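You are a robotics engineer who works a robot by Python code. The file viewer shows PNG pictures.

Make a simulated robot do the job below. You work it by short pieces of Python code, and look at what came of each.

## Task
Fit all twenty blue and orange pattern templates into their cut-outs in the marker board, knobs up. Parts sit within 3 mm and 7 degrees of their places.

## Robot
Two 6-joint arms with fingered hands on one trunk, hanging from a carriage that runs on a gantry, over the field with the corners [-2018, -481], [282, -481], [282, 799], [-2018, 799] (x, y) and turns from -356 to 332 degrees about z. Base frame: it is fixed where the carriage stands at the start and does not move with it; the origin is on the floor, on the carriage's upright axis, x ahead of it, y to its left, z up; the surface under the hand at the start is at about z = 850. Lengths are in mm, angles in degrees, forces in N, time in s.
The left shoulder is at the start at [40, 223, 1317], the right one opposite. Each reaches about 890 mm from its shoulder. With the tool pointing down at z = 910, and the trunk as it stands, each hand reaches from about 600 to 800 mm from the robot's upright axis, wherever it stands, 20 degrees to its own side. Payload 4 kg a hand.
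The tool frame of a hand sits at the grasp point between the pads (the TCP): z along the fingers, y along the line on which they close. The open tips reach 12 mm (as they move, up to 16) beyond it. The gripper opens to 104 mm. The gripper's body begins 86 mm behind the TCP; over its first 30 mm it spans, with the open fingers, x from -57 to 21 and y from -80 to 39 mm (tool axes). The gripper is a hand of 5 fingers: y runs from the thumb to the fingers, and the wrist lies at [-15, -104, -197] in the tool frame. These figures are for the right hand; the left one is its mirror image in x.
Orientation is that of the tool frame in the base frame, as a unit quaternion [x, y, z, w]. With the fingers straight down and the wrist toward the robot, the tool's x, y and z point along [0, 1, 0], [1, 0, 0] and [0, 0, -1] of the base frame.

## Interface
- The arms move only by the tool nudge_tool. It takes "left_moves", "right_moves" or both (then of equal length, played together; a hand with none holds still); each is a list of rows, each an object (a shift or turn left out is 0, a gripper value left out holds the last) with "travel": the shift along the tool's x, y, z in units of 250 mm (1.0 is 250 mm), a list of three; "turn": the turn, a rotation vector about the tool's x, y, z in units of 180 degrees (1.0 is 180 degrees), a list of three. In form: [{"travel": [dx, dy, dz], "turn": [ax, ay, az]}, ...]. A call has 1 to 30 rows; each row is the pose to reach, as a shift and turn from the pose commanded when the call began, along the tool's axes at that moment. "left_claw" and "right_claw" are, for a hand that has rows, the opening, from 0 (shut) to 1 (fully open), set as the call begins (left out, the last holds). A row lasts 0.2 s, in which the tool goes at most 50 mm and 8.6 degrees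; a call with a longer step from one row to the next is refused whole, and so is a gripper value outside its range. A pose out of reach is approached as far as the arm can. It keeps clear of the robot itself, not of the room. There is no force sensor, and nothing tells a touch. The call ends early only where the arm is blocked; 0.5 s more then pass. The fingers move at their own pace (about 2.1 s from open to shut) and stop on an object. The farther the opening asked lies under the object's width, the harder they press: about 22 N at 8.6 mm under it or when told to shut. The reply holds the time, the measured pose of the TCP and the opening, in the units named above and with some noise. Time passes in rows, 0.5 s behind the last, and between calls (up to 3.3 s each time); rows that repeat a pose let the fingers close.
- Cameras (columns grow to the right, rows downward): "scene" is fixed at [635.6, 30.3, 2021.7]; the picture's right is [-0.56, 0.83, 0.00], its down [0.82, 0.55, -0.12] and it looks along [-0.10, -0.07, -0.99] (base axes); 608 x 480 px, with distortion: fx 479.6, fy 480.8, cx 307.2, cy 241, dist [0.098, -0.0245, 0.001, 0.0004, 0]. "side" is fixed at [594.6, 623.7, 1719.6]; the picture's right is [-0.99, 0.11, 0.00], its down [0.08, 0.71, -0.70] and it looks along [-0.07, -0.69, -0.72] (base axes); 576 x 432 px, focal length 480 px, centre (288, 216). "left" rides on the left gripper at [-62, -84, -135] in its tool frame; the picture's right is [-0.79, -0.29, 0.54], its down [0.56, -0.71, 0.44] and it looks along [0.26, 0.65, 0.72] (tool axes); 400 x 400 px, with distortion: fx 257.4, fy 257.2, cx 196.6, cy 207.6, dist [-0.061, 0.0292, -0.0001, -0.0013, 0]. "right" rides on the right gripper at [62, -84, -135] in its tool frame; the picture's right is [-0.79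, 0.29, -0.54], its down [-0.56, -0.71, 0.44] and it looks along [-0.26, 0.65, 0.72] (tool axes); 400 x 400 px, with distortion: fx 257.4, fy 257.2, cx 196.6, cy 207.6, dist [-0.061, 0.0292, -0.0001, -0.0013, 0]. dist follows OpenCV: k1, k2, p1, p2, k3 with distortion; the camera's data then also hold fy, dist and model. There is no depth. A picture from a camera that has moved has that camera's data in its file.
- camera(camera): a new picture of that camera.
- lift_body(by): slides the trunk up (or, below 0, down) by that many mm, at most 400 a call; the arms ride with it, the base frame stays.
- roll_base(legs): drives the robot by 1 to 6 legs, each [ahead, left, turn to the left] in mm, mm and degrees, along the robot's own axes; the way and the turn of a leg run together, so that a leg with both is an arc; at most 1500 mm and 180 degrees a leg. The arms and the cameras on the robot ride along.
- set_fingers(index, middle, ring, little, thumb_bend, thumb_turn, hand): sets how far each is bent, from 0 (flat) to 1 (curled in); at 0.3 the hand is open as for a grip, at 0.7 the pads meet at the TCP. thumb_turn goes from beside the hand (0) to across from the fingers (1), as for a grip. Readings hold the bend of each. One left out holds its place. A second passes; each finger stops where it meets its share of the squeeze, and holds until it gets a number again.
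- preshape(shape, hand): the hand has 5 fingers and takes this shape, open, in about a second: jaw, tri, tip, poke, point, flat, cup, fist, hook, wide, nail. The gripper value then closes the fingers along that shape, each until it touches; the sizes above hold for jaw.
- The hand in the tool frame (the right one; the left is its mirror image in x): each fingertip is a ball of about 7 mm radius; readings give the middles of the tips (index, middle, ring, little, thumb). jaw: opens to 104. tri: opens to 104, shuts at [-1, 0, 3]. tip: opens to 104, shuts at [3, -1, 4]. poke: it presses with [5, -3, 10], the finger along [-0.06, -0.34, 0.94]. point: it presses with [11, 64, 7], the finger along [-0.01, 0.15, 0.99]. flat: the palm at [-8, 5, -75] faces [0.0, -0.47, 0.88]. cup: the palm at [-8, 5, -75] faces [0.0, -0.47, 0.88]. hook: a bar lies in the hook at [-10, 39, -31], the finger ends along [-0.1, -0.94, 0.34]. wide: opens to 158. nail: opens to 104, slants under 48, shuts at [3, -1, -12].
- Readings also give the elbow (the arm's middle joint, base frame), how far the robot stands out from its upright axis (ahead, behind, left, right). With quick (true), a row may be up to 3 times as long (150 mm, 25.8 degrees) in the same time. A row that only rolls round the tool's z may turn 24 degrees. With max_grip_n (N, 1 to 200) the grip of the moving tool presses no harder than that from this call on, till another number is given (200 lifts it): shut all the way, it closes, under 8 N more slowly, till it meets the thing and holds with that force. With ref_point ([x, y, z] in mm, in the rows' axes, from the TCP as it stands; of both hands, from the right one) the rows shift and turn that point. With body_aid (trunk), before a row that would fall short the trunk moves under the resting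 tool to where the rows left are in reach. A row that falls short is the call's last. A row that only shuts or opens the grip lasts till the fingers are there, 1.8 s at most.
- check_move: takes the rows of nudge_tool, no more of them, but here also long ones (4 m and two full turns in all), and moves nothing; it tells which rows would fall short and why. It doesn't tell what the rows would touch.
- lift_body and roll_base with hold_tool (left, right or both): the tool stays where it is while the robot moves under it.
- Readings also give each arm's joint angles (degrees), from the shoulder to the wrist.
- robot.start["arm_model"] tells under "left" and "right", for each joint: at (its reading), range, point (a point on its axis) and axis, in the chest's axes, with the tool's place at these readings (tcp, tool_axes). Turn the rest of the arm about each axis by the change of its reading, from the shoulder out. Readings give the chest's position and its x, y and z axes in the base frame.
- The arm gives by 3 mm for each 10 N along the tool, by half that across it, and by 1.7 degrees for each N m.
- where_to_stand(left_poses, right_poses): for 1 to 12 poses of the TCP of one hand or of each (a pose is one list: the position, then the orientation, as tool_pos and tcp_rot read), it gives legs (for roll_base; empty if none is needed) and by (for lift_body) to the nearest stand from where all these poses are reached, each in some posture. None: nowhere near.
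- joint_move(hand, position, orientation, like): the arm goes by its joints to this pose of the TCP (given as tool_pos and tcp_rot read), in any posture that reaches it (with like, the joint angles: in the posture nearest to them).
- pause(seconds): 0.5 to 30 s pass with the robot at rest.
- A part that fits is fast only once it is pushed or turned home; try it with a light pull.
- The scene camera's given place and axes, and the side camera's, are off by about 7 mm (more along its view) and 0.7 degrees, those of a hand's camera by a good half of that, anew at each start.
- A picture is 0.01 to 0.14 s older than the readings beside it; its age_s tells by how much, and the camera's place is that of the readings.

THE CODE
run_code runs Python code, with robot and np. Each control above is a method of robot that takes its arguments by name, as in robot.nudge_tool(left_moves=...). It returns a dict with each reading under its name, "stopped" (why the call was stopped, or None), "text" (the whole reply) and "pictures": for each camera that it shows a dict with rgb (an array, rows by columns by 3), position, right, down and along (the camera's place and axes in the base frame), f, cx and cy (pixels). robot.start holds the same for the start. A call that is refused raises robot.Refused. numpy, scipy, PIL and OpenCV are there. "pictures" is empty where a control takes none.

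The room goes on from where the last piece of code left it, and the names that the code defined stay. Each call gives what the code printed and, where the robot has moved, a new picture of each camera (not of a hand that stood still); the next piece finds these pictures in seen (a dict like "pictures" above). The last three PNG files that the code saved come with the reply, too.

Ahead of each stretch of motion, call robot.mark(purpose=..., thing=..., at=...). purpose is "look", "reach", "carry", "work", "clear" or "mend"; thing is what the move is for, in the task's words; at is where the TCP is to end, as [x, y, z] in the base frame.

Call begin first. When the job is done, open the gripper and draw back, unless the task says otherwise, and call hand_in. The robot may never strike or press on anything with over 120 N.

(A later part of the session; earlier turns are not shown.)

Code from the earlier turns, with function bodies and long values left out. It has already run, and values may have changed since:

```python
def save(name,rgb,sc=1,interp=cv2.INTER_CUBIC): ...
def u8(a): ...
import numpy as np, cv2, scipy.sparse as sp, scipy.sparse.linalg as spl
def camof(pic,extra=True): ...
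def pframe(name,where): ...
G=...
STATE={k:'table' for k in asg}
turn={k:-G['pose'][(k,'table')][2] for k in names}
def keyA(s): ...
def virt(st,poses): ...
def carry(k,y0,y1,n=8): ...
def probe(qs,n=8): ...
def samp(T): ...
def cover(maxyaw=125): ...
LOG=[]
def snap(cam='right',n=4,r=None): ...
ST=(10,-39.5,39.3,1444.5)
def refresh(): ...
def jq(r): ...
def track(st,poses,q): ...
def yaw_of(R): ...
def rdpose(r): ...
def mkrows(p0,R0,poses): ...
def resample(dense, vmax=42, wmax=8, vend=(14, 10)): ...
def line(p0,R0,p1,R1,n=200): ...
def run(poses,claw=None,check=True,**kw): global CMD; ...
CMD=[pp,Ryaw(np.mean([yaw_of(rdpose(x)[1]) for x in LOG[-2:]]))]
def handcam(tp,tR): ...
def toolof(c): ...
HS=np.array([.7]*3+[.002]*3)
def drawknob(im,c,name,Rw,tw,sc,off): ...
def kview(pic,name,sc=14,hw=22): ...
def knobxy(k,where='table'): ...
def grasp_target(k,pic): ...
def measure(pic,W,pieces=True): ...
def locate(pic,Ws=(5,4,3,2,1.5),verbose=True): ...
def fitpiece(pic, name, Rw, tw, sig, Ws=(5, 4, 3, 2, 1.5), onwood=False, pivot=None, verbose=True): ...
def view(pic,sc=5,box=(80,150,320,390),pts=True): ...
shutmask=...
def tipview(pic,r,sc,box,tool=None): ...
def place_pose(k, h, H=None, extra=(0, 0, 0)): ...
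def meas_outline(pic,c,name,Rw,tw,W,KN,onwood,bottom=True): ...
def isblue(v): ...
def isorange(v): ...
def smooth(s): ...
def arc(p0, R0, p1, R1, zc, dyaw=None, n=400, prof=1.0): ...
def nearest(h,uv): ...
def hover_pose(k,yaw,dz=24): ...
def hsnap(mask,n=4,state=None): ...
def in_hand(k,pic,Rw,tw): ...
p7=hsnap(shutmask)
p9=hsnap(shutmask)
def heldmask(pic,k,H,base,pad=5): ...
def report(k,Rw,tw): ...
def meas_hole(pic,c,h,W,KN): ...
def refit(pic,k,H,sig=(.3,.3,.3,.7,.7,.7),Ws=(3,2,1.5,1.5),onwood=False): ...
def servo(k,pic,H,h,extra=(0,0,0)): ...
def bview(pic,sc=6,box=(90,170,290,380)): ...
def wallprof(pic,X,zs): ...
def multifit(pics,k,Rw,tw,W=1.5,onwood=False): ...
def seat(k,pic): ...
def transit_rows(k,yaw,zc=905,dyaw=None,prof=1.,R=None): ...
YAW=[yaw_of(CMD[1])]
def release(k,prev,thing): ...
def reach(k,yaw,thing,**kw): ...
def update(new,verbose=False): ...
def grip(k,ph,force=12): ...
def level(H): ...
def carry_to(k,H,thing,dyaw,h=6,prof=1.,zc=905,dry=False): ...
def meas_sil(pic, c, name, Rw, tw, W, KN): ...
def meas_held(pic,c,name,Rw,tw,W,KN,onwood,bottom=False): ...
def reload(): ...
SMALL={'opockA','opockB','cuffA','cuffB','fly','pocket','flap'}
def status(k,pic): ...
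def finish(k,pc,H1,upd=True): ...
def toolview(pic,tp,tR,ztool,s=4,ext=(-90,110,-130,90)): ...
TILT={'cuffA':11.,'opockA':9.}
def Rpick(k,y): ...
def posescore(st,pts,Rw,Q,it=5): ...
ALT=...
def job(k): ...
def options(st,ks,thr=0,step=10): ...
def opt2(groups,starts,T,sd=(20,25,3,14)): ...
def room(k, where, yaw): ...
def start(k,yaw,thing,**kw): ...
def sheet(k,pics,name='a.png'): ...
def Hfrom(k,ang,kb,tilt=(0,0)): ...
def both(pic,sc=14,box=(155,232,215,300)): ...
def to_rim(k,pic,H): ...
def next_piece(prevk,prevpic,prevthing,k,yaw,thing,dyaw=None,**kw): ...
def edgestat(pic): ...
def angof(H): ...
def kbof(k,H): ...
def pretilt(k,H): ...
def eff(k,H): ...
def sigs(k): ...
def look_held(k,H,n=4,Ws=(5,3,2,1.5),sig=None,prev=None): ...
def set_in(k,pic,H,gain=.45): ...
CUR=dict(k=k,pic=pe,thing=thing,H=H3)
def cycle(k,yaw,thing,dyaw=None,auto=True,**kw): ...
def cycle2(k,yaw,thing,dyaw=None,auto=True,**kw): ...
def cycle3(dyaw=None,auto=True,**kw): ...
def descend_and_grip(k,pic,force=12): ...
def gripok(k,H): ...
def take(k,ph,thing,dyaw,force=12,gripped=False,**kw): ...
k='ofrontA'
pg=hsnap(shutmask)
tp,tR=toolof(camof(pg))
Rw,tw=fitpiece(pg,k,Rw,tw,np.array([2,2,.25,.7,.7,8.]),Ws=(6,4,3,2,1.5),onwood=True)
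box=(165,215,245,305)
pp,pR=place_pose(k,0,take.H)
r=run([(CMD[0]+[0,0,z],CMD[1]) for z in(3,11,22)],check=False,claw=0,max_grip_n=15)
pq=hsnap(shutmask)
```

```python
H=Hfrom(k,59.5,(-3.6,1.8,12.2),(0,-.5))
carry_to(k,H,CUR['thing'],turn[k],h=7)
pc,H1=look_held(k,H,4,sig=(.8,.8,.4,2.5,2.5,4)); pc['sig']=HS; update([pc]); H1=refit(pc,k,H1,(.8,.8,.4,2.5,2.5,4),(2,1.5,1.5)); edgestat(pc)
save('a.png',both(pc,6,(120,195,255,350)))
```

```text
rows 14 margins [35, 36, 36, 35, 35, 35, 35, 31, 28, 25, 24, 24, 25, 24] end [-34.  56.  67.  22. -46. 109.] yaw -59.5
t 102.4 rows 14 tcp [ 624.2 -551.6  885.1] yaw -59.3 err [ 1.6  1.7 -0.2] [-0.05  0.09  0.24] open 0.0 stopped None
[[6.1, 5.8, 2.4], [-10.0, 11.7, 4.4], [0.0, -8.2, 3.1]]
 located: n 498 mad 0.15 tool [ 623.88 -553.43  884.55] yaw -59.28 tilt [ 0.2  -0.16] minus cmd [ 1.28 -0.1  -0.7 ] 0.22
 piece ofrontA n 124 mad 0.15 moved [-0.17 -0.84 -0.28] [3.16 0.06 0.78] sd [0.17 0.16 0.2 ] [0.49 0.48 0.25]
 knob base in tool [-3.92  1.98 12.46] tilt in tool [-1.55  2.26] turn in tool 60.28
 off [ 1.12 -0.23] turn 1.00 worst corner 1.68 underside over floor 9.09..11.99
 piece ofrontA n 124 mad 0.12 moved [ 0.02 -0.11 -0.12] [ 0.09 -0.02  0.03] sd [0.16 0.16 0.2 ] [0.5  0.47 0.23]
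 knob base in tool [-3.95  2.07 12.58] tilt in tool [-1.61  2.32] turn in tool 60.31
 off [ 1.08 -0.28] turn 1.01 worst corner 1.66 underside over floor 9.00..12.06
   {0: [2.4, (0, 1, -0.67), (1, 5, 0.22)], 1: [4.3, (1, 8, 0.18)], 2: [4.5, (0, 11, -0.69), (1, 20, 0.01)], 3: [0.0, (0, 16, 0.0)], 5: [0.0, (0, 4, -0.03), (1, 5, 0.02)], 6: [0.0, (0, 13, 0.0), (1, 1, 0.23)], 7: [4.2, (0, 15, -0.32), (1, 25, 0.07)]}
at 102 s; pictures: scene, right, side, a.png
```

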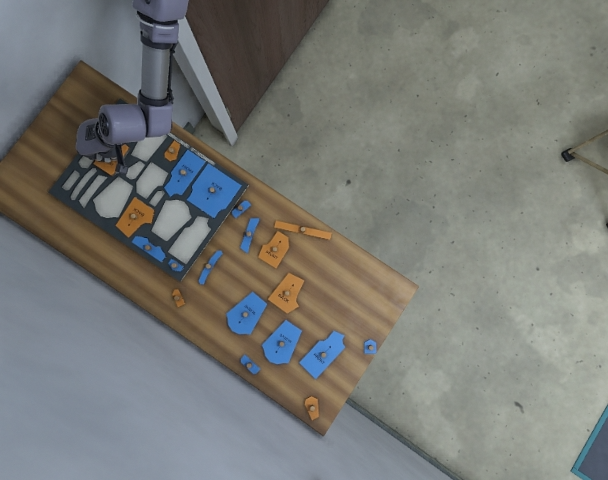

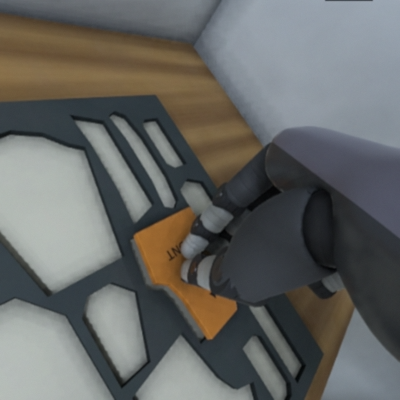

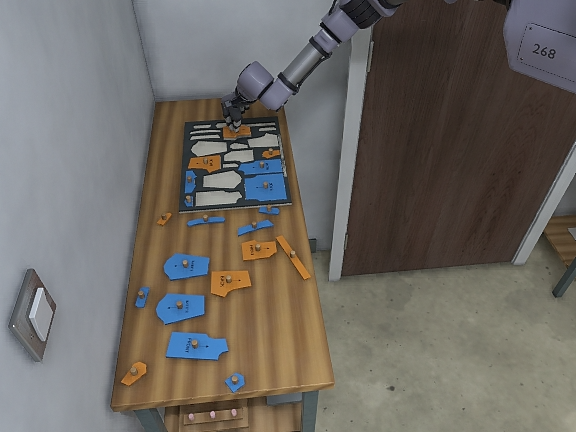

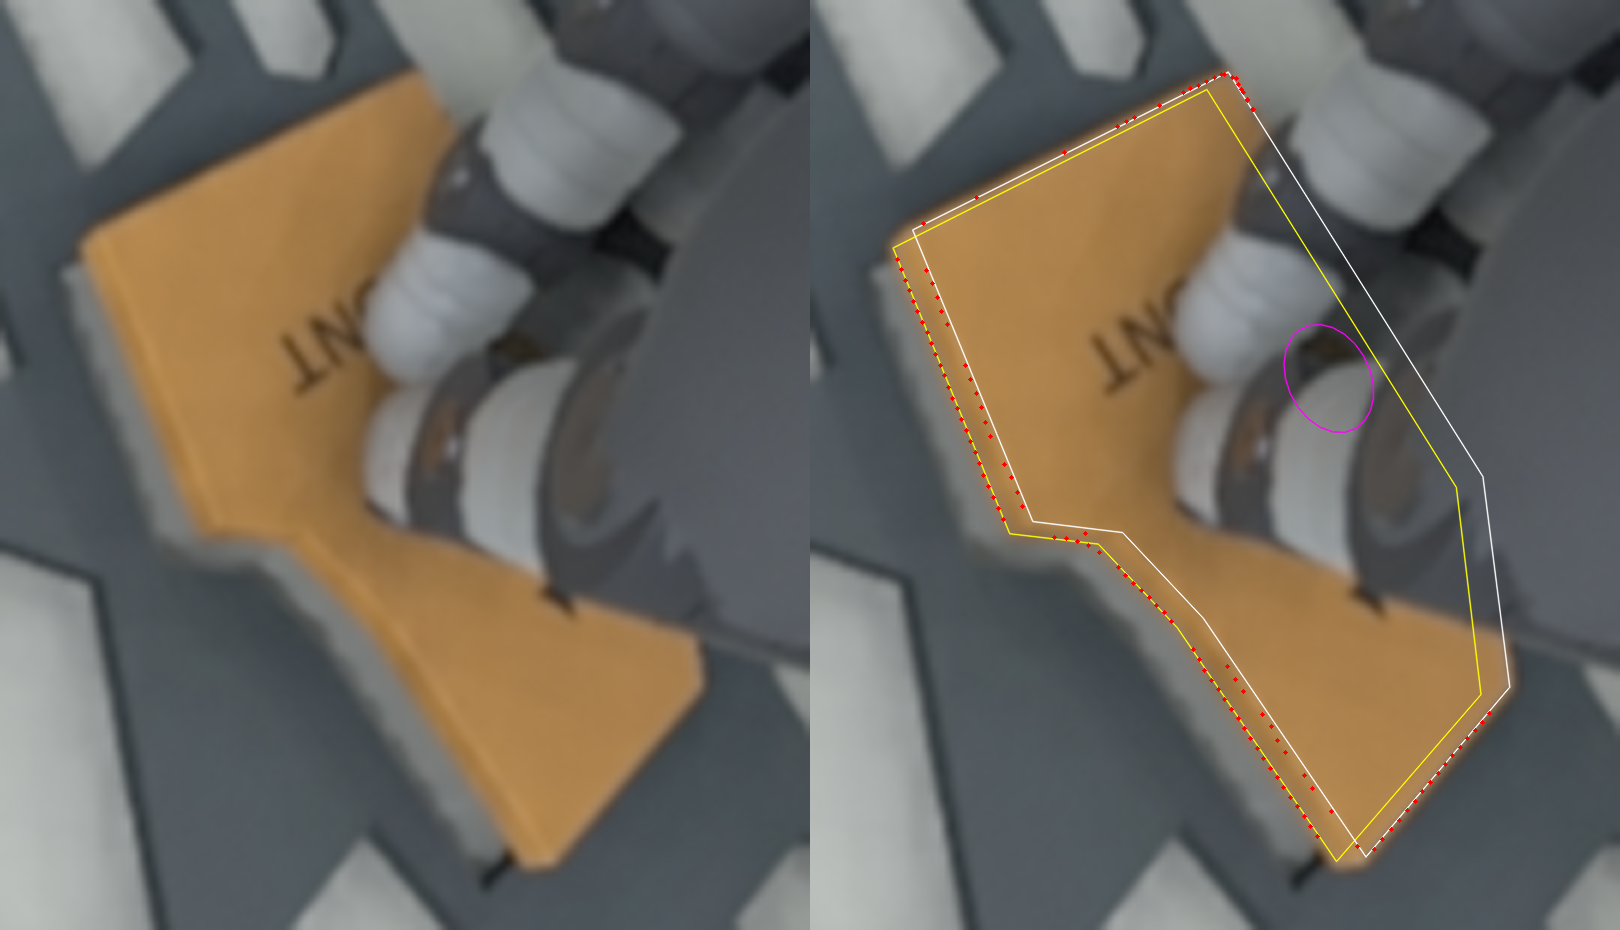

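```python
import inspect, time
names=[n for n,v in globals().items() if callable(v) and getattr(v,'__module__',None) in (None,'__main__',globals().get('__name__')) and not n.startswith('_')]
robot.mark(purpose='carry',thing='orange FRONT template',at=[float(v) for v in place_pose(k,-.3,H1)[0]])
pe,H=set_in(k,pc,H1); CUR.update(k=k,pic=pe,H=H); print(status(k,pe)); sheet(k,[pe])
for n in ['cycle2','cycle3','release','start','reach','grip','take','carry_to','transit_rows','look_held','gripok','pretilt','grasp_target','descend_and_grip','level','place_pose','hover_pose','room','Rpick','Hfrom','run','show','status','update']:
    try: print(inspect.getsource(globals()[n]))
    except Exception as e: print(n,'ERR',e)
```

```text
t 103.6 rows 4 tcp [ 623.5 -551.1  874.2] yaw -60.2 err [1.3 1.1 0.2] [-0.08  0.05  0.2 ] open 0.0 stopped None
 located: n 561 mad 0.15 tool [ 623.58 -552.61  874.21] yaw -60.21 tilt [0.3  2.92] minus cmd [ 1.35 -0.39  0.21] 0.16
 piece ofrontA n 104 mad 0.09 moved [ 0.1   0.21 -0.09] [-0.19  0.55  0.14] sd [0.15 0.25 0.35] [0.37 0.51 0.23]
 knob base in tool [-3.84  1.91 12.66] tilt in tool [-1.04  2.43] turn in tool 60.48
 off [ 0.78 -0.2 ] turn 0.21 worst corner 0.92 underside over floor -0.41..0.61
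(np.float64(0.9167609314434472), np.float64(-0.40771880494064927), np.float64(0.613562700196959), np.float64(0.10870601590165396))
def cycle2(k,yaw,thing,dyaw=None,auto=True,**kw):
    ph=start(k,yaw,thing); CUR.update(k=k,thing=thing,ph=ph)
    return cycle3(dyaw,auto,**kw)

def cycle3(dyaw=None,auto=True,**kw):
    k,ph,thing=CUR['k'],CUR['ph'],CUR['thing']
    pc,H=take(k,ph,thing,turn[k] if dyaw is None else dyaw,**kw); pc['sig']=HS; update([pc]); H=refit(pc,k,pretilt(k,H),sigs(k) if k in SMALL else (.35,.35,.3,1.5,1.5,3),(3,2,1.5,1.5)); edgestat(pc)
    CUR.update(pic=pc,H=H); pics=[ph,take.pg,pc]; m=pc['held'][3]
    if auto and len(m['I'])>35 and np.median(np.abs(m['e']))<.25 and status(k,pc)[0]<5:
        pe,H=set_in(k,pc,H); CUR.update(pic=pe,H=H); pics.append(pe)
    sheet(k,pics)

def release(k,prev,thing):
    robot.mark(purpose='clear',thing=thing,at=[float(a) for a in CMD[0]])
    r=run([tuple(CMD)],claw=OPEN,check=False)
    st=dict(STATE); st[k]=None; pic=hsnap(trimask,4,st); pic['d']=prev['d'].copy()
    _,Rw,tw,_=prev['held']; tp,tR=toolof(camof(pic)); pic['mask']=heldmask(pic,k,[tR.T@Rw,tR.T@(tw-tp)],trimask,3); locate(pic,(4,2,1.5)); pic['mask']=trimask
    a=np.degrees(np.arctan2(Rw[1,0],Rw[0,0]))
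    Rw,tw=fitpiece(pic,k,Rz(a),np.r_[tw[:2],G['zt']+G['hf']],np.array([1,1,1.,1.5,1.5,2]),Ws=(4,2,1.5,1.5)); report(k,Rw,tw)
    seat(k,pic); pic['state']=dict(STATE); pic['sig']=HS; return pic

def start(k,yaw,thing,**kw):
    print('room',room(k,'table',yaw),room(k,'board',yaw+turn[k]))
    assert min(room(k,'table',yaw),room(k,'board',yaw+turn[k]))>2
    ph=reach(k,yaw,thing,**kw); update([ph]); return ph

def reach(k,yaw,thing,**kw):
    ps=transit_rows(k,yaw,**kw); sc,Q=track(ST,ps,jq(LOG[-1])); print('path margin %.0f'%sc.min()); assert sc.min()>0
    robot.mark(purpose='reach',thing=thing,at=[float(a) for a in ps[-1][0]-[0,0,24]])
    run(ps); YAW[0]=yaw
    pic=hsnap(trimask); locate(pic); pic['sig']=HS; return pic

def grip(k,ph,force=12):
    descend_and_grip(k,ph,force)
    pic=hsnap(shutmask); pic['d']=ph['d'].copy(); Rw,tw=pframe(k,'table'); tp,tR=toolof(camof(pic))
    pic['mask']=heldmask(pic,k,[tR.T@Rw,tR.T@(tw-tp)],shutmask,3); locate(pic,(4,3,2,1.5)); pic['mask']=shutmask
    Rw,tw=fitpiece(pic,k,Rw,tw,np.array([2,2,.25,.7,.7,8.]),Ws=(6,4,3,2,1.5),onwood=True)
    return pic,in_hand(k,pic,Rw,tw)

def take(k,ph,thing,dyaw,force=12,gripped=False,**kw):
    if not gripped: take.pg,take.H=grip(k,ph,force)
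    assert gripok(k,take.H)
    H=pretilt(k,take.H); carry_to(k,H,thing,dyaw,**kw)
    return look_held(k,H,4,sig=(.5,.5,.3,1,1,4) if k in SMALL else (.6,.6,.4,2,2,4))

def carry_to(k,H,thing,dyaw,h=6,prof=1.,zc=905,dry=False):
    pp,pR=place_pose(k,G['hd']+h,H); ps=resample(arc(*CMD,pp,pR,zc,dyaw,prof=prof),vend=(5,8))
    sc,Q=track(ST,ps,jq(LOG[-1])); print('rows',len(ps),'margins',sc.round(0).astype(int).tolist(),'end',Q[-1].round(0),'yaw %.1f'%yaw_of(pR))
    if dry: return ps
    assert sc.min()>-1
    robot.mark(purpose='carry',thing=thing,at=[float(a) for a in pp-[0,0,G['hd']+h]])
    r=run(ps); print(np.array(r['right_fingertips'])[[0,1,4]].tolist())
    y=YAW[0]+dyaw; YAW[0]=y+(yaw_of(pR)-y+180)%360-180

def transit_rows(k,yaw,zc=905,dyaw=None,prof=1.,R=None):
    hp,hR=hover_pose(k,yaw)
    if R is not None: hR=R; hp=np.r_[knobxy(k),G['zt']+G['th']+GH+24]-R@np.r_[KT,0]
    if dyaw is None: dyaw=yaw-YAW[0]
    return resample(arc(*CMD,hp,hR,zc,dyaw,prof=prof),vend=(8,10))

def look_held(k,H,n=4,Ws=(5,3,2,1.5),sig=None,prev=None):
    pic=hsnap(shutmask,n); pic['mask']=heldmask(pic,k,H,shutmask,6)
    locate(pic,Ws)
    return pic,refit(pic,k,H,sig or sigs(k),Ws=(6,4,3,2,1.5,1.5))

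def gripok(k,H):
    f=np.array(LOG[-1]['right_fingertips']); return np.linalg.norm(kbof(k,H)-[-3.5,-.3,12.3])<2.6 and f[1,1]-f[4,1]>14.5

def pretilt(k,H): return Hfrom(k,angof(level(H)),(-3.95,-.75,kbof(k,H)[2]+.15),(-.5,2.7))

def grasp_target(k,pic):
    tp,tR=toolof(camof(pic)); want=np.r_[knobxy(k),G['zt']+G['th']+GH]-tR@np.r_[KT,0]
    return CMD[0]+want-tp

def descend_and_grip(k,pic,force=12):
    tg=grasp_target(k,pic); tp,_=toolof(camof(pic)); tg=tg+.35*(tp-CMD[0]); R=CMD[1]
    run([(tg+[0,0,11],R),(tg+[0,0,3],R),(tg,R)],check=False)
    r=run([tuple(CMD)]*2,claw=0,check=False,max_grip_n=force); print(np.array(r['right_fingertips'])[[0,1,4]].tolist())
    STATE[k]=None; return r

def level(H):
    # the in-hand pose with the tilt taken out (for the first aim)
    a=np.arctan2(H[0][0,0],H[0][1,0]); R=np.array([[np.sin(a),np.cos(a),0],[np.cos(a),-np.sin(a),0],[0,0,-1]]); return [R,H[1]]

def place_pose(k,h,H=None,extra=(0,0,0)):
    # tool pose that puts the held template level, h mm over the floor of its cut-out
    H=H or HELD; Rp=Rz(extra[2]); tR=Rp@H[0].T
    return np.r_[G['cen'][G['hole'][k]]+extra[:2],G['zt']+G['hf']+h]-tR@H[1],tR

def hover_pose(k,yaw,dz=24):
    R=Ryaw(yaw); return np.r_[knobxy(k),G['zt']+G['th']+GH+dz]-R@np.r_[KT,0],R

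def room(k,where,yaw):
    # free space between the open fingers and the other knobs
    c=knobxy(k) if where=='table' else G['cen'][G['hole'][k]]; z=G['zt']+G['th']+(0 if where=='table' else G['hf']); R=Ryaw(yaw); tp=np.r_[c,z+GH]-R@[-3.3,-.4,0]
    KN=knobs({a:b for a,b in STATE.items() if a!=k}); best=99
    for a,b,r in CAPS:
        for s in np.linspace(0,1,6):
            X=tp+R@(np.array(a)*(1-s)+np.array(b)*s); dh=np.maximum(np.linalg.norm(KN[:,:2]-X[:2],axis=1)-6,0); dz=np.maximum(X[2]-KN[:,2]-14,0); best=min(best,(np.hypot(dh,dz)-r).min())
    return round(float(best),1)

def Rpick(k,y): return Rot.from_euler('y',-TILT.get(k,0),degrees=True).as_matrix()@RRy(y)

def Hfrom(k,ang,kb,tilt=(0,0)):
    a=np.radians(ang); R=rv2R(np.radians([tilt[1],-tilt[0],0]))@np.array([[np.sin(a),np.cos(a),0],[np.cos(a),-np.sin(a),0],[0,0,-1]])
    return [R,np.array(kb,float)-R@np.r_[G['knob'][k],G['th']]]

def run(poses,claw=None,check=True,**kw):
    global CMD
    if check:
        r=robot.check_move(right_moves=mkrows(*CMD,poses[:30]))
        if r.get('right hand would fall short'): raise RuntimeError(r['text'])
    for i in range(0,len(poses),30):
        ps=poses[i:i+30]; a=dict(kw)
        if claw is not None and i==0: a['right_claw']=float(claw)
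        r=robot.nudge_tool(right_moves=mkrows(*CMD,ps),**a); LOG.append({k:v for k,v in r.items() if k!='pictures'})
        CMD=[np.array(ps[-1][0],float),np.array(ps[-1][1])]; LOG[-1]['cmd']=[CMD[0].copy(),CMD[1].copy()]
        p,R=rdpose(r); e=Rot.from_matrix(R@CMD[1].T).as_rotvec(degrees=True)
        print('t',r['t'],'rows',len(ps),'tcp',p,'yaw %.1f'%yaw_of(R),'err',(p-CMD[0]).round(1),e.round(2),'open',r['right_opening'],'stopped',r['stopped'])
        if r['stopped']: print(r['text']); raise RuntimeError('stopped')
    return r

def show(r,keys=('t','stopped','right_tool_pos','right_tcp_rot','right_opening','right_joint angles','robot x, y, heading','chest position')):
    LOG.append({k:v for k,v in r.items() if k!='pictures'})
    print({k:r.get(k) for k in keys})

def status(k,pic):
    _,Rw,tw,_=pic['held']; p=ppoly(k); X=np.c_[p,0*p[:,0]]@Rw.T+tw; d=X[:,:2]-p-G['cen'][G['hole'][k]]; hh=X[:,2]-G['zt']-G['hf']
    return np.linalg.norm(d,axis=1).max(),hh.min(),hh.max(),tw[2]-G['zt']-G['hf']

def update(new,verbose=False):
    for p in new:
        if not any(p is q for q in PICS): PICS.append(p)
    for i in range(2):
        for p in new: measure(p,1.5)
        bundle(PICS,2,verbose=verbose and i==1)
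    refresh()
at 104 s; pictures: scene, right, side, a.png
```

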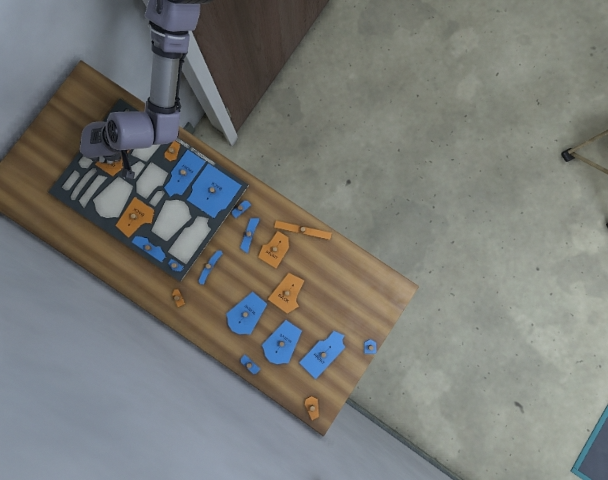

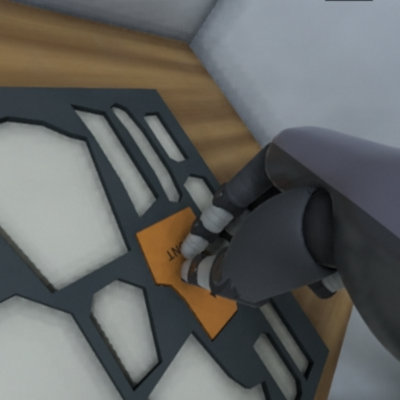

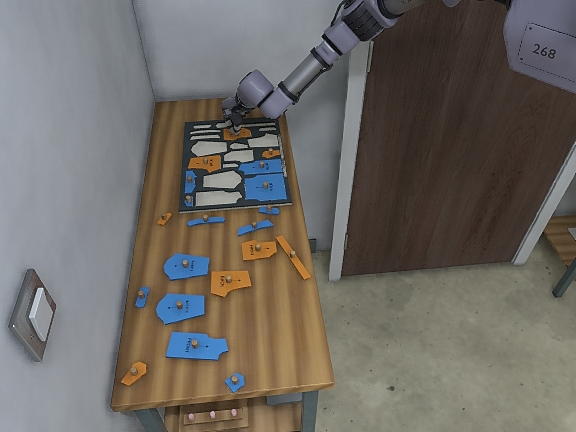

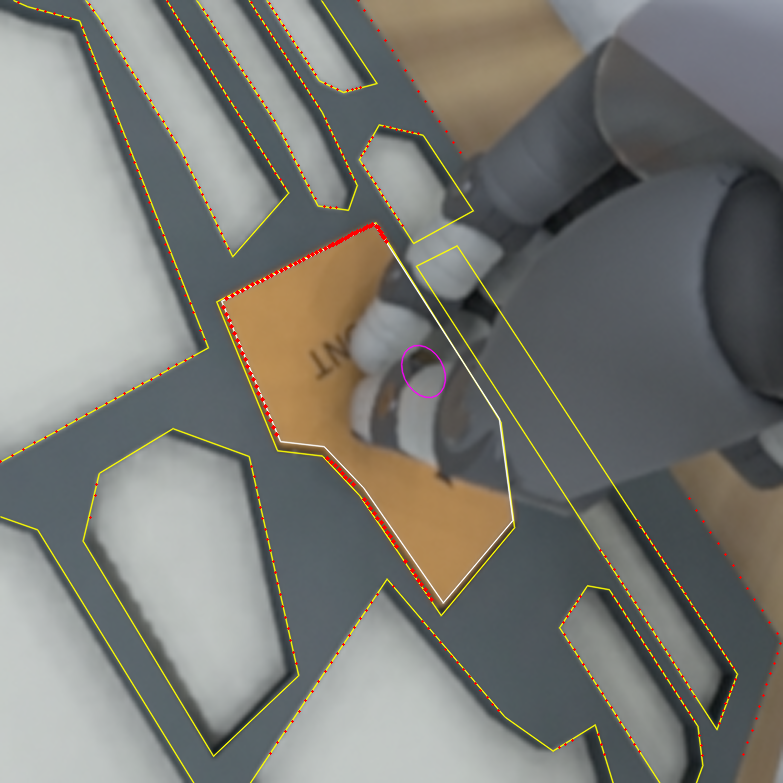

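```python
print({a:round(float(b),1) for a,b in turn.items()})
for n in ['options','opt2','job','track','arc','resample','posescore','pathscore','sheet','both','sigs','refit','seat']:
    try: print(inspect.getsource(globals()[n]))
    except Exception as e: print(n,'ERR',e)
print(YAW, ST, SMALL, ALT if 'ALT' in globals() else None, TILT)
for kk in STATE:
    if STATE[kk]=='table': print(kk, G['hole'][kk], knobxy(kk).round(1), G['cen'][G['hole'][kk]].round(1))
```

```text
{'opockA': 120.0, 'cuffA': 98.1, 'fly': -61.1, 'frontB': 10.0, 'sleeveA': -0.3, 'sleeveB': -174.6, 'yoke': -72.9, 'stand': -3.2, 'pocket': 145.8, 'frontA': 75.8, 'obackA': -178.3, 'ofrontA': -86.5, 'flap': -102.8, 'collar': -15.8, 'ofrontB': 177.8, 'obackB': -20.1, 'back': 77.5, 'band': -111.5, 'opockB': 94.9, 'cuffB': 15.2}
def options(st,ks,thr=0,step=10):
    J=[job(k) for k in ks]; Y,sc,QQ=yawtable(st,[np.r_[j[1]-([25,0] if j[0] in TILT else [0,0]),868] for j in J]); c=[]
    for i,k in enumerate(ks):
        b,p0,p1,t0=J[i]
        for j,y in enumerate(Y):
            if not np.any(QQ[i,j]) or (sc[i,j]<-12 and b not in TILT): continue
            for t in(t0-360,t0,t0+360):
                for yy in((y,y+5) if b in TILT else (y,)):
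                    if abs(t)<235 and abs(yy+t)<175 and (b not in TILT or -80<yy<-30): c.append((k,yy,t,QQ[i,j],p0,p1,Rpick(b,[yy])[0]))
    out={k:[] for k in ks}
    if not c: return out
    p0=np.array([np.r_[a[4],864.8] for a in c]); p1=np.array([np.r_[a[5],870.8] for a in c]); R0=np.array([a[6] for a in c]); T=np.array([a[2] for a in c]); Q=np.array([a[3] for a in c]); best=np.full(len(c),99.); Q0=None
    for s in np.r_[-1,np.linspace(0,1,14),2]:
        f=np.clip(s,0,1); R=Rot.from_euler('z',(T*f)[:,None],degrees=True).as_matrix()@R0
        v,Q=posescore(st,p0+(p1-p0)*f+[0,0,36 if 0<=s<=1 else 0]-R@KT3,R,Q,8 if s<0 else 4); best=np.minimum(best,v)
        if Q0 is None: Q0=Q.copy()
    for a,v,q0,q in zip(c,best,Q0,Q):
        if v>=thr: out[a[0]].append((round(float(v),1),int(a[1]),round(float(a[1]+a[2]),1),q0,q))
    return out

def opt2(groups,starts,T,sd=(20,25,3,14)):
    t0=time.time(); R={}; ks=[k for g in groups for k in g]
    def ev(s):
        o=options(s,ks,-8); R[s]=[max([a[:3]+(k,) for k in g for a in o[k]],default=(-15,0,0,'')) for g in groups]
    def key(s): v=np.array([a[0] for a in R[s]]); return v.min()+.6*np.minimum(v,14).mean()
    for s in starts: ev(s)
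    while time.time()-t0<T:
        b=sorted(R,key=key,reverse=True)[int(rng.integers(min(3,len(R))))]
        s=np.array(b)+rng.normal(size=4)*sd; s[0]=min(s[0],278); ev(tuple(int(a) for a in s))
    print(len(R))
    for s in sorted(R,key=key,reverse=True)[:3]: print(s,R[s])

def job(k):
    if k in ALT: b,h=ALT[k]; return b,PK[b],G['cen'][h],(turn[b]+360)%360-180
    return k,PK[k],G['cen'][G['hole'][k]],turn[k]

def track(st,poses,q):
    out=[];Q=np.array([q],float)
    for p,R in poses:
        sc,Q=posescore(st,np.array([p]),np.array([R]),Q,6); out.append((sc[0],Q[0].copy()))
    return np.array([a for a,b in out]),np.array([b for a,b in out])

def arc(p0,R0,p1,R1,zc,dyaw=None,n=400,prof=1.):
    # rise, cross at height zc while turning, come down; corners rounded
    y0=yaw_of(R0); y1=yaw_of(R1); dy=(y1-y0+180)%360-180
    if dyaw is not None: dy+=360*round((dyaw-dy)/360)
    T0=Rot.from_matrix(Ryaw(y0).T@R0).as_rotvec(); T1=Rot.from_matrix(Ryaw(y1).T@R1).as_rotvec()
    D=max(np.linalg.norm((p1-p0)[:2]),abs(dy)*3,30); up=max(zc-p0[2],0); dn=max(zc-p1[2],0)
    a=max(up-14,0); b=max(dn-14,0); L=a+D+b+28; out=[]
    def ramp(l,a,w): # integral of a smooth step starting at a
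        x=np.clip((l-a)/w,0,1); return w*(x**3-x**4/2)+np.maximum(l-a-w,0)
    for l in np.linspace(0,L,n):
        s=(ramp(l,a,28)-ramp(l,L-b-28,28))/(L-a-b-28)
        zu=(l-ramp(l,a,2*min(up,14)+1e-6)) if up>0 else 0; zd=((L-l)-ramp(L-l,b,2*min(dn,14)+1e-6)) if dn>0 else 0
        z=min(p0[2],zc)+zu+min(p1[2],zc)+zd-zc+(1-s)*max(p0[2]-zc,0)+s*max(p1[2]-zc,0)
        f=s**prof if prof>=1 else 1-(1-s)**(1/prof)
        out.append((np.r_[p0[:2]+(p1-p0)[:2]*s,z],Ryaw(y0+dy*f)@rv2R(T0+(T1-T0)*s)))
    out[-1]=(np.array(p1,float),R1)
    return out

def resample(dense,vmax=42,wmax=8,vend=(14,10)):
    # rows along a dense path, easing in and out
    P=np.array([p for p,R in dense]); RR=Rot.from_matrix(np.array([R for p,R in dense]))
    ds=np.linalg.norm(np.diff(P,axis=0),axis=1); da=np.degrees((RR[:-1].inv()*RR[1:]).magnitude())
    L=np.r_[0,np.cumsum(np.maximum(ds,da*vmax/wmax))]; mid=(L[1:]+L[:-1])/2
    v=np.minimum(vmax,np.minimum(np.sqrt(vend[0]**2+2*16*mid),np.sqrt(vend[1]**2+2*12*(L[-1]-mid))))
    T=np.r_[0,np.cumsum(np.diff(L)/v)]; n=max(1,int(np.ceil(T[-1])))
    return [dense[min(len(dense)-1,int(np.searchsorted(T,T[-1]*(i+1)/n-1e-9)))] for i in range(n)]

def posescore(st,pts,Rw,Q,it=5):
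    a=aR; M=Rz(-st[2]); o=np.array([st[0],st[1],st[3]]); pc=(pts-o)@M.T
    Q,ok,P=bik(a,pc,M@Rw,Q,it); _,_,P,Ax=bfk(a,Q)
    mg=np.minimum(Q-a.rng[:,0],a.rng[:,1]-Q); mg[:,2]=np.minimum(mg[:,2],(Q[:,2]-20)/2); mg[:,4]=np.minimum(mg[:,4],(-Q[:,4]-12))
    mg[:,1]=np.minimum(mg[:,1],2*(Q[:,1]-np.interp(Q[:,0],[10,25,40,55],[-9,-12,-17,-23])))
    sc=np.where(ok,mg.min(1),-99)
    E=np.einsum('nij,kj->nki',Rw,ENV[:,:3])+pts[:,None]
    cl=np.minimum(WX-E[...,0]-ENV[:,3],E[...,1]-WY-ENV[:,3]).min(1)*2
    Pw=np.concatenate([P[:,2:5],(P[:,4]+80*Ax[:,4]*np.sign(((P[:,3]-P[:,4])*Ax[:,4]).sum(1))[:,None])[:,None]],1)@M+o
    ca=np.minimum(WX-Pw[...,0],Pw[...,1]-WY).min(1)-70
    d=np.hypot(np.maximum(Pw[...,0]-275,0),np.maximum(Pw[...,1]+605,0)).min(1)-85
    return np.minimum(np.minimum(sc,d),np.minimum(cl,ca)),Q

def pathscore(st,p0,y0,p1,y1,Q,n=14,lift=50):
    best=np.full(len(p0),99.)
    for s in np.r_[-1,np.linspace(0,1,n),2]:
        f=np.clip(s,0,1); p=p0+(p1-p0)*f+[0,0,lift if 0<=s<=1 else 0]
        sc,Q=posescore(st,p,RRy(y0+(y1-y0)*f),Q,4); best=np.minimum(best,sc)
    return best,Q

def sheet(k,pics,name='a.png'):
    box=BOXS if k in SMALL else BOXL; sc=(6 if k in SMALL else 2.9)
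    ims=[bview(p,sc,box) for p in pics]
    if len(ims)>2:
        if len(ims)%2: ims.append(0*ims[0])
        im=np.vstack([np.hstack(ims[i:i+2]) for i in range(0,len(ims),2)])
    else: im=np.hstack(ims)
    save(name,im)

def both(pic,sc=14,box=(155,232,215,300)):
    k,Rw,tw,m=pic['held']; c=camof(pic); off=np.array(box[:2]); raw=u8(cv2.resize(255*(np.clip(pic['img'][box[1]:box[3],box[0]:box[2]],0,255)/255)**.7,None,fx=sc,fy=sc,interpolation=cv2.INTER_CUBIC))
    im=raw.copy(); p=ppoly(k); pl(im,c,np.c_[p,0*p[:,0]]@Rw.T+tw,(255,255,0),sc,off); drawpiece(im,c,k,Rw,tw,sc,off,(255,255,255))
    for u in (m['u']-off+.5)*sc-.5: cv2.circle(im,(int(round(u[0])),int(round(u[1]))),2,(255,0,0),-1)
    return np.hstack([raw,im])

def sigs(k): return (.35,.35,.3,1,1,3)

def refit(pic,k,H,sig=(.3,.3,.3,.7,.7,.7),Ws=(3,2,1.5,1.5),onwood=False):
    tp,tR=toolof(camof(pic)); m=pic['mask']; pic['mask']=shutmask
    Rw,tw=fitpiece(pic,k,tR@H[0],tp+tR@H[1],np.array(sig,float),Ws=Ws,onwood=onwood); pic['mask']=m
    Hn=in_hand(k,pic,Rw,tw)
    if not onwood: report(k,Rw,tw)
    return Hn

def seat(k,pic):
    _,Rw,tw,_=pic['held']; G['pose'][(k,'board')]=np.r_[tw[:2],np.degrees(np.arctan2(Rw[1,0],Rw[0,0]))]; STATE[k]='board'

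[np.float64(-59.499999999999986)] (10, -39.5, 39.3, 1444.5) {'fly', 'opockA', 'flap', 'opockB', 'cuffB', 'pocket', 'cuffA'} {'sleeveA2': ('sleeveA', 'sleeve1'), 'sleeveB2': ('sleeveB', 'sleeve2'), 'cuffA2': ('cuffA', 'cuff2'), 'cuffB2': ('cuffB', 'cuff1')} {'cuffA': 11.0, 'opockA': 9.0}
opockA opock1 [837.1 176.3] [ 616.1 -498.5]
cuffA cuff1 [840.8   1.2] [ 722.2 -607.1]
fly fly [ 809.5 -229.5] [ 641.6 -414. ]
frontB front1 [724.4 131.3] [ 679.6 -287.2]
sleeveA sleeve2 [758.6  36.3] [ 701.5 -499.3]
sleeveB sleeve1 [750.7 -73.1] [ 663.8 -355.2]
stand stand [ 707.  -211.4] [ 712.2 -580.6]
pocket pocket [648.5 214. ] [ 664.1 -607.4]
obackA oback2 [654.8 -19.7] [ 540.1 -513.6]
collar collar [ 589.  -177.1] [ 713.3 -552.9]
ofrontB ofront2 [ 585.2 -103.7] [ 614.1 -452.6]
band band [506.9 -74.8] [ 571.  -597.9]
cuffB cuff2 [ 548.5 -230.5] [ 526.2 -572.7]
at 104 s; pictures: none, as the robot has not moved
```

```python
ks=['ofrontB','obackA','band','cuffB','cuffB2','collar','stand','sleeveB','sleeveB2','fly']
o=options(ST,ks,-3)
for kk in ks: print(kk,[a[:3] for a in o[kk]])
print(jq(LOG[-1]))
```

```text
ofrontB [(3.0, 40, -142.2), (10.8, 50, -132.2), (15.3, 60, -122.2), (18.9, 70, -112.2), (21.9, 80, -102.2), (21.0, 90, -92.2), (17.2, 100, -82.2), (13.3, 110, -72.2), (8.7, 120, -62.2), (4.2, 130, -52.2), (-0.1, 140, -42.2)]
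obackA [(-1.9, 10, -168.3), (1.9, 20, -158.3), (5.7, 30, -148.3), (9.5, 40, -138.3), (13.2, 50, -128.3), (16.6, 60, -118.3), (19.7, 70, -108.3), (20.5, 80, -98.3), (14.7, 90, -88.3), (8.7, 100, -78.3), (2.5, 110, -68.3)]
band [(8.1, -10, -121.5), (14.0, 0, -111.5), (17.7, 10, -101.5), (13.5, 20, -91.5), (7.5, 30, -81.5), (2.0, 40, -71.5), (-2.6, 50, -61.5)]
cuffB [(-2.6, -110, -94.8), (1.1, -100, -84.8)]
cuffB2 []
collar [(-1.1, -40, -55.8), (4.2, -30, -45.8), (5.8, -20, -35.8), (6.1, -10, -25.8), (3.6, 0, -15.8)]
stand []
sleeveB [(3.6, 50, -124.6), (10.1, 60, -114.6), (6.1, 70, -104.6)]
sleeveB2 [(0.9, -50, -44.6), (6.7, -40, -34.6), (10.5, -30, -24.6), (9.5, -20, -14.6), (5.1, -10, -4.6), (4.9, 0, 5.4), (6.7, 10, 15.4)]
fly [(0.7, -30, -91.1), (4.7, -20, -81.1), (6.9, -10, -71.1), (8.0, 0, -61.1), (8.0, 10, -51.1), (5.9, 20, -41.1)]
[-29.5  52.5  64.5  15.8 -49.6 108.1]
at 104 s; pictures: none, as the robot has not moved
```

```python
cycle('ofrontB',78,'orange FRONT template',dyaw=turn['ofrontB']-360)
```

```text
t 105.3 rows 1 tcp [ 623.4 -551.   874.4] yaw -60.2 err [1.2 1.2 0.4] [-0.08  0.05  0.2 ] open 27.2 stopped None
 located: n 544 mad 0.14 tool [ 623.27 -552.37  873.58] yaw -60.22 tilt [0.3  2.91] minus cmd [ 1.04 -0.15 -0.43] 0.16
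 piece ofrontA n 61 mad 0.15 moved [-0.73  1.35  0.32] [-0.21  0.2  -0.08] sd [0.12 0.18 0.24] [0.42 0.45 0.31]
 off [-0.01  1.1 ] turn 0.12 worst corner 1.18 underside over floor 0.09..0.50
Traceback (most recent call last):
  File "code89", line 1, in <module>
    cycle('ofrontB',78,'orange FRONT template',dyaw=turn['ofrontB']-360)
    ~~~~~^^^^^^^^^^^^^^^^^^^^^^^^^^^^^^^^^^^^^^^^^^^^^^^^^^^^^^^^^^^^^^^
  File "code79", line 7, in cycle
    update([pr]); return cycle2(k,yaw,thing,dyaw,auto,**kw)
    ~~~~~~^^^^^^
  File "code56", line 21, in update
    refresh()
    ~~~~~~~^^
  File "code24", line 5, in refresh
    PK[k]=G['pose'][(k,'table')][:2].copy()
          ~~~~~~~~~^^^^^^^^^^^^^
KeyError: ('save', 'table')
at 105 s; pictures: scene, right, side
```

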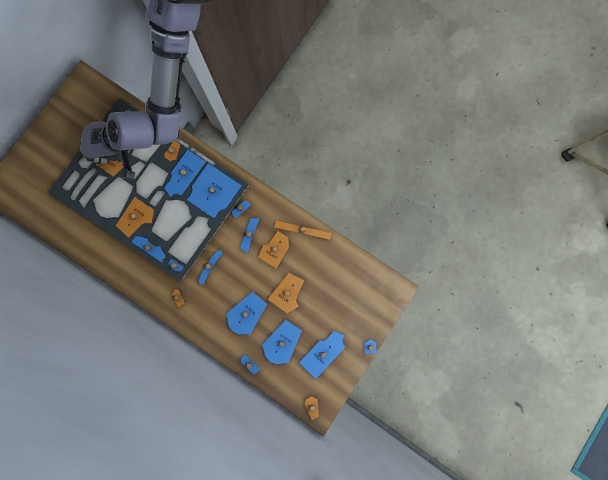

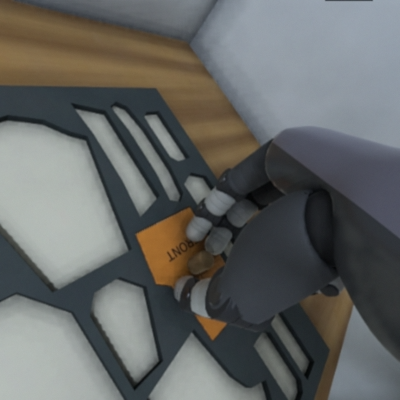

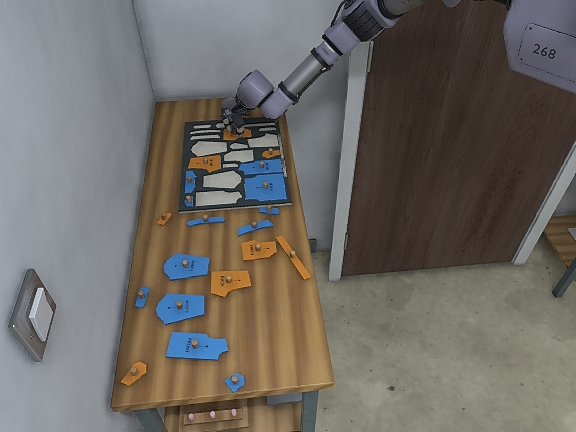

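```python
fn=list(names)
import dis
used={}
def gl(co):
    s={i.argval for i in dis.get_instructions(co) if i.opname in('LOAD_GLOBAL','LOAD_NAME')}
    for c in co.co_consts:
        if hasattr(c,'co_code'): s|=gl(c)
    return s
for f_ in fn:
    v=globals()[f_]
    if hasattr(v,'__code__'):
        for g_ in gl(v.__code__):
            if g_ in globals() and not callable(globals()[g_]) and not inspect.ismodule(globals()[g_]): used.setdefault(g_,[]).append(f_)
for a_,b_ in used.items(): print(a_,b_[:6])
print(list(STATE), list(G['hole']))
```

```text
robot ['avg', 'probe', 'snap', 'run', 'release', 'reach']
Rdown ['Ryaw', 'yawtable', 'RRy']
ARM ['yawrange', 'yawtable']
G ['camof', 'piece_frame', 'knobs', 'hidden', 'meas_hole', 'meas_outline']
GAM ['meas_hole', 'meas_outline']
BLUR ['meas_outline']
PRI ['bundle']
SIG ['bundle']
TIPS ['bundle']
STATE ['mkpic', 'descend_and_grip', 'seat', 'release', 'room']
WY ['yawtable', 'posescore']
WX ['yawtable', 'posescore']
ENV ['yawtable', 'posescore']
turn ['standscore', 'refresh', 'job', 'start', 'next_piece', 'cycle3']
PK ['standscore', 'carry', 'refresh', 'job']
PL ['standscore', 'carry']
names ['standscore', 'refresh']
aR ['posescore', 'probe']
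TILT ['options', 'Rpick']
KT3 ['options']
hard ['evalB']
RB ['evalB', 'keyB']
crit ['evalA']
RA ['evalA', 'keyA']
rng ['opt', 'samp', 'opt2']
qnow ['probe']
CMD ['probe', 'run', 'grasp_target', 'hsnap', 'descend_and_grip', 'transit_rows']
CH ['probe']
GS ['samp', 'cover']
n18 ['samp', 'cover']
LOG ['show', 'snap', 'run', 'reach', 'carry_to', 'gripok']
JI ['jq']
MP ['handcam']
MR ['handcam']
C0 ['handcam']
KT ['grasp_target', 'hover_pose', 'transit_rows']
GH ['grasp_target', 'hover_pose', 'transit_rows', 'room']
HELD ['place_pose']
c ['nearest']
Hh ['nearest']
zT ['nearest']
lib7 ['reload']
lib5 ['reload']
lib3 ['reload']
lib6 ['reload']
lib2 ['reload']
shutmask ['look_held', 'refit', 'grip']
YAW ['transit_rows', 'reach', 'carry_to']
trimask ['release', 'reach']
HS ['release', 'reach', 'finish', 'cycle3']
OPEN ['release']
ST ['reach', 'carry_to']
PICS ['update']
ALT ['job']
CAPS ['room']
SMALL ['take', 'sheet', 'next_piece', 'cycle3']
BOXS ['sheet', 'next_piece']
BOXL ['sheet', 'next_piece']
CUR ['cycle', 'cycle2', 'cycle3']
['opockA', 'cuffA', 'fly', 'frontB', 'sleeveA', 'sleeveB', 'yoke', 'stand', 'pocket', 'frontA', 'obackA', 'ofrontA', 'flap', 'collar', 'ofrontB', 'obackB', 'back', 'band', 'opockB', 'cuffB'] ['opockA', 'cuffA', 'fly', 'frontB', 'sleeveA', 'sleeveB', 'yoke', 'stand', 'pocket', 'frontA', 'obackA', 'ofrontA', 'flap', 'collar', 'ofrontB', 'obackB', 'back', 'band', 'opockB', 'cuffB']
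at 105 s; pictures: none, as the robot has not moved
```

```python
names=list(STATE); refresh()
cycle2('ofrontB',78,'orange FRONT template',dyaw=turn['ofrontB']-360)
```

```text
room 25.9 53.3
path margin 11
t 109.7 rows 20 tcp [ 581.8 -102.7  893.6] yaw 78.3 err [-0.2  0.1  1.3] [-0.13 -0.1   0.29] open 26.8 stopped None
 located: n 264 mad 0.18 tool [ 581.84 -102.59  892.19] yaw 78.19 tilt [-0.09  0.  ] minus cmd [-0.2   0.24 -0.16] 0.19
t 110.8 rows 3 tcp [ 582.4 -102.6  868.4] yaw 78.2 err [ 0.3  0.4 -0.1] [-0.02 -0.23  0.18] open 26.8 stopped None
t 112.5 rows 2 tcp [ 582.5 -102.6  868.7] yaw 78.2 err [0.4 0.4 0.2] [-0.02 -0.23  0.18] open 2.8 stopped None
[[6.2, 5.4, 2.7], [-10.2, 7.1, 4.6], [0.0, -12.3, 2.3]]
 located: n 164 mad 0.14 tool [ 582.33 -102.87  867.68] yaw 78.12 tilt [-0.14 -0.02] minus cmd [ 0.21  0.17 -0.79] 0.12
 piece ofrontB n 78 mad 0.08 moved [-0.56 -1.07 -0.  ] [ 0.   -0.18 -3.01] sd [0.09 0.1  0.2 ] [0.36 0.45 0.18]
 knob base in tool [-2.57 -1.43 11.85] tilt in tool [0.05 0.02] turn in tool 101.06
rows 26 margins [37, 39, 36, 31, 28, 25, 24, 24, 25, 28, 31, 34, 34, 35, 36, 37, 38, 37, 36, 34, 31, 28, 25, 24, 24, 22] end [ -7.  43.  65.  16. -89. 129.] yaw -101.1
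t 118.2 rows 26 tcp [ 619.6 -453.   885.1] yaw -100.9 err [1.6 0.6 1. ] [ 0.11 -0.08  0.16] open 3.4 stopped None
[[6.2, 5.4, 2.7], [-10.2, 7.1, 4.6], [0.0, -12.3, 2.3]]
 located: n 613 mad 0.13 tool [ 618.99 -452.75  884.42] yaw -101.00 tilt [0.94 2.54] minus cmd [1.01 0.84 0.36] 0.05
 piece ofrontB n 59 mad 0.36 moved [ 0.52  0.85 -0.26] [-0.87 -0.31 -2.66] sd [0.4  0.22 0.35] [0.81 0.8  0.62]
 knob base in tool [-3.52 -1.56 12.22] tilt in tool [-0.95  1.89] turn in tool 98.37
 off [1.63 1.46] turn -2.60 worst corner 4.18 underside over floor 9.89..11.05
 piece ofrontB n 54 mad 0.57 moved [ 0.26  0.38 -0.21] [-0.02 -0.09 -1.04] sd [0.29 0.25 0.26] [0.86 0.73 0.74]
 knob base in tool [-3.75 -1.18 12.55] tilt in tool [-0.59  2.7 ] turn in tool 97.31
 off [1.23 1.07] turn -3.66 worst corner 4.45 underside over floor 9.92..10.13
   {0: [3.8, (1, 4, -0.58)], 1: [4.5, (0, 5, -0.73), (1, 5, -0.62)], 2: [1.8, (0, 13, -0.03), (1, 2, -0.18)], 3: [0.0, (0, 4, -0.02)], 4: [0.0, (0, 7, -0.02), (1, 9, 0.02)], 5: [0.0, (0, 1, -0.99), (1, 1, -0.9)], 7: [3.4, (0, 3, -1.43)]}
at 118 s; pictures: scene, right, side, a.png
```

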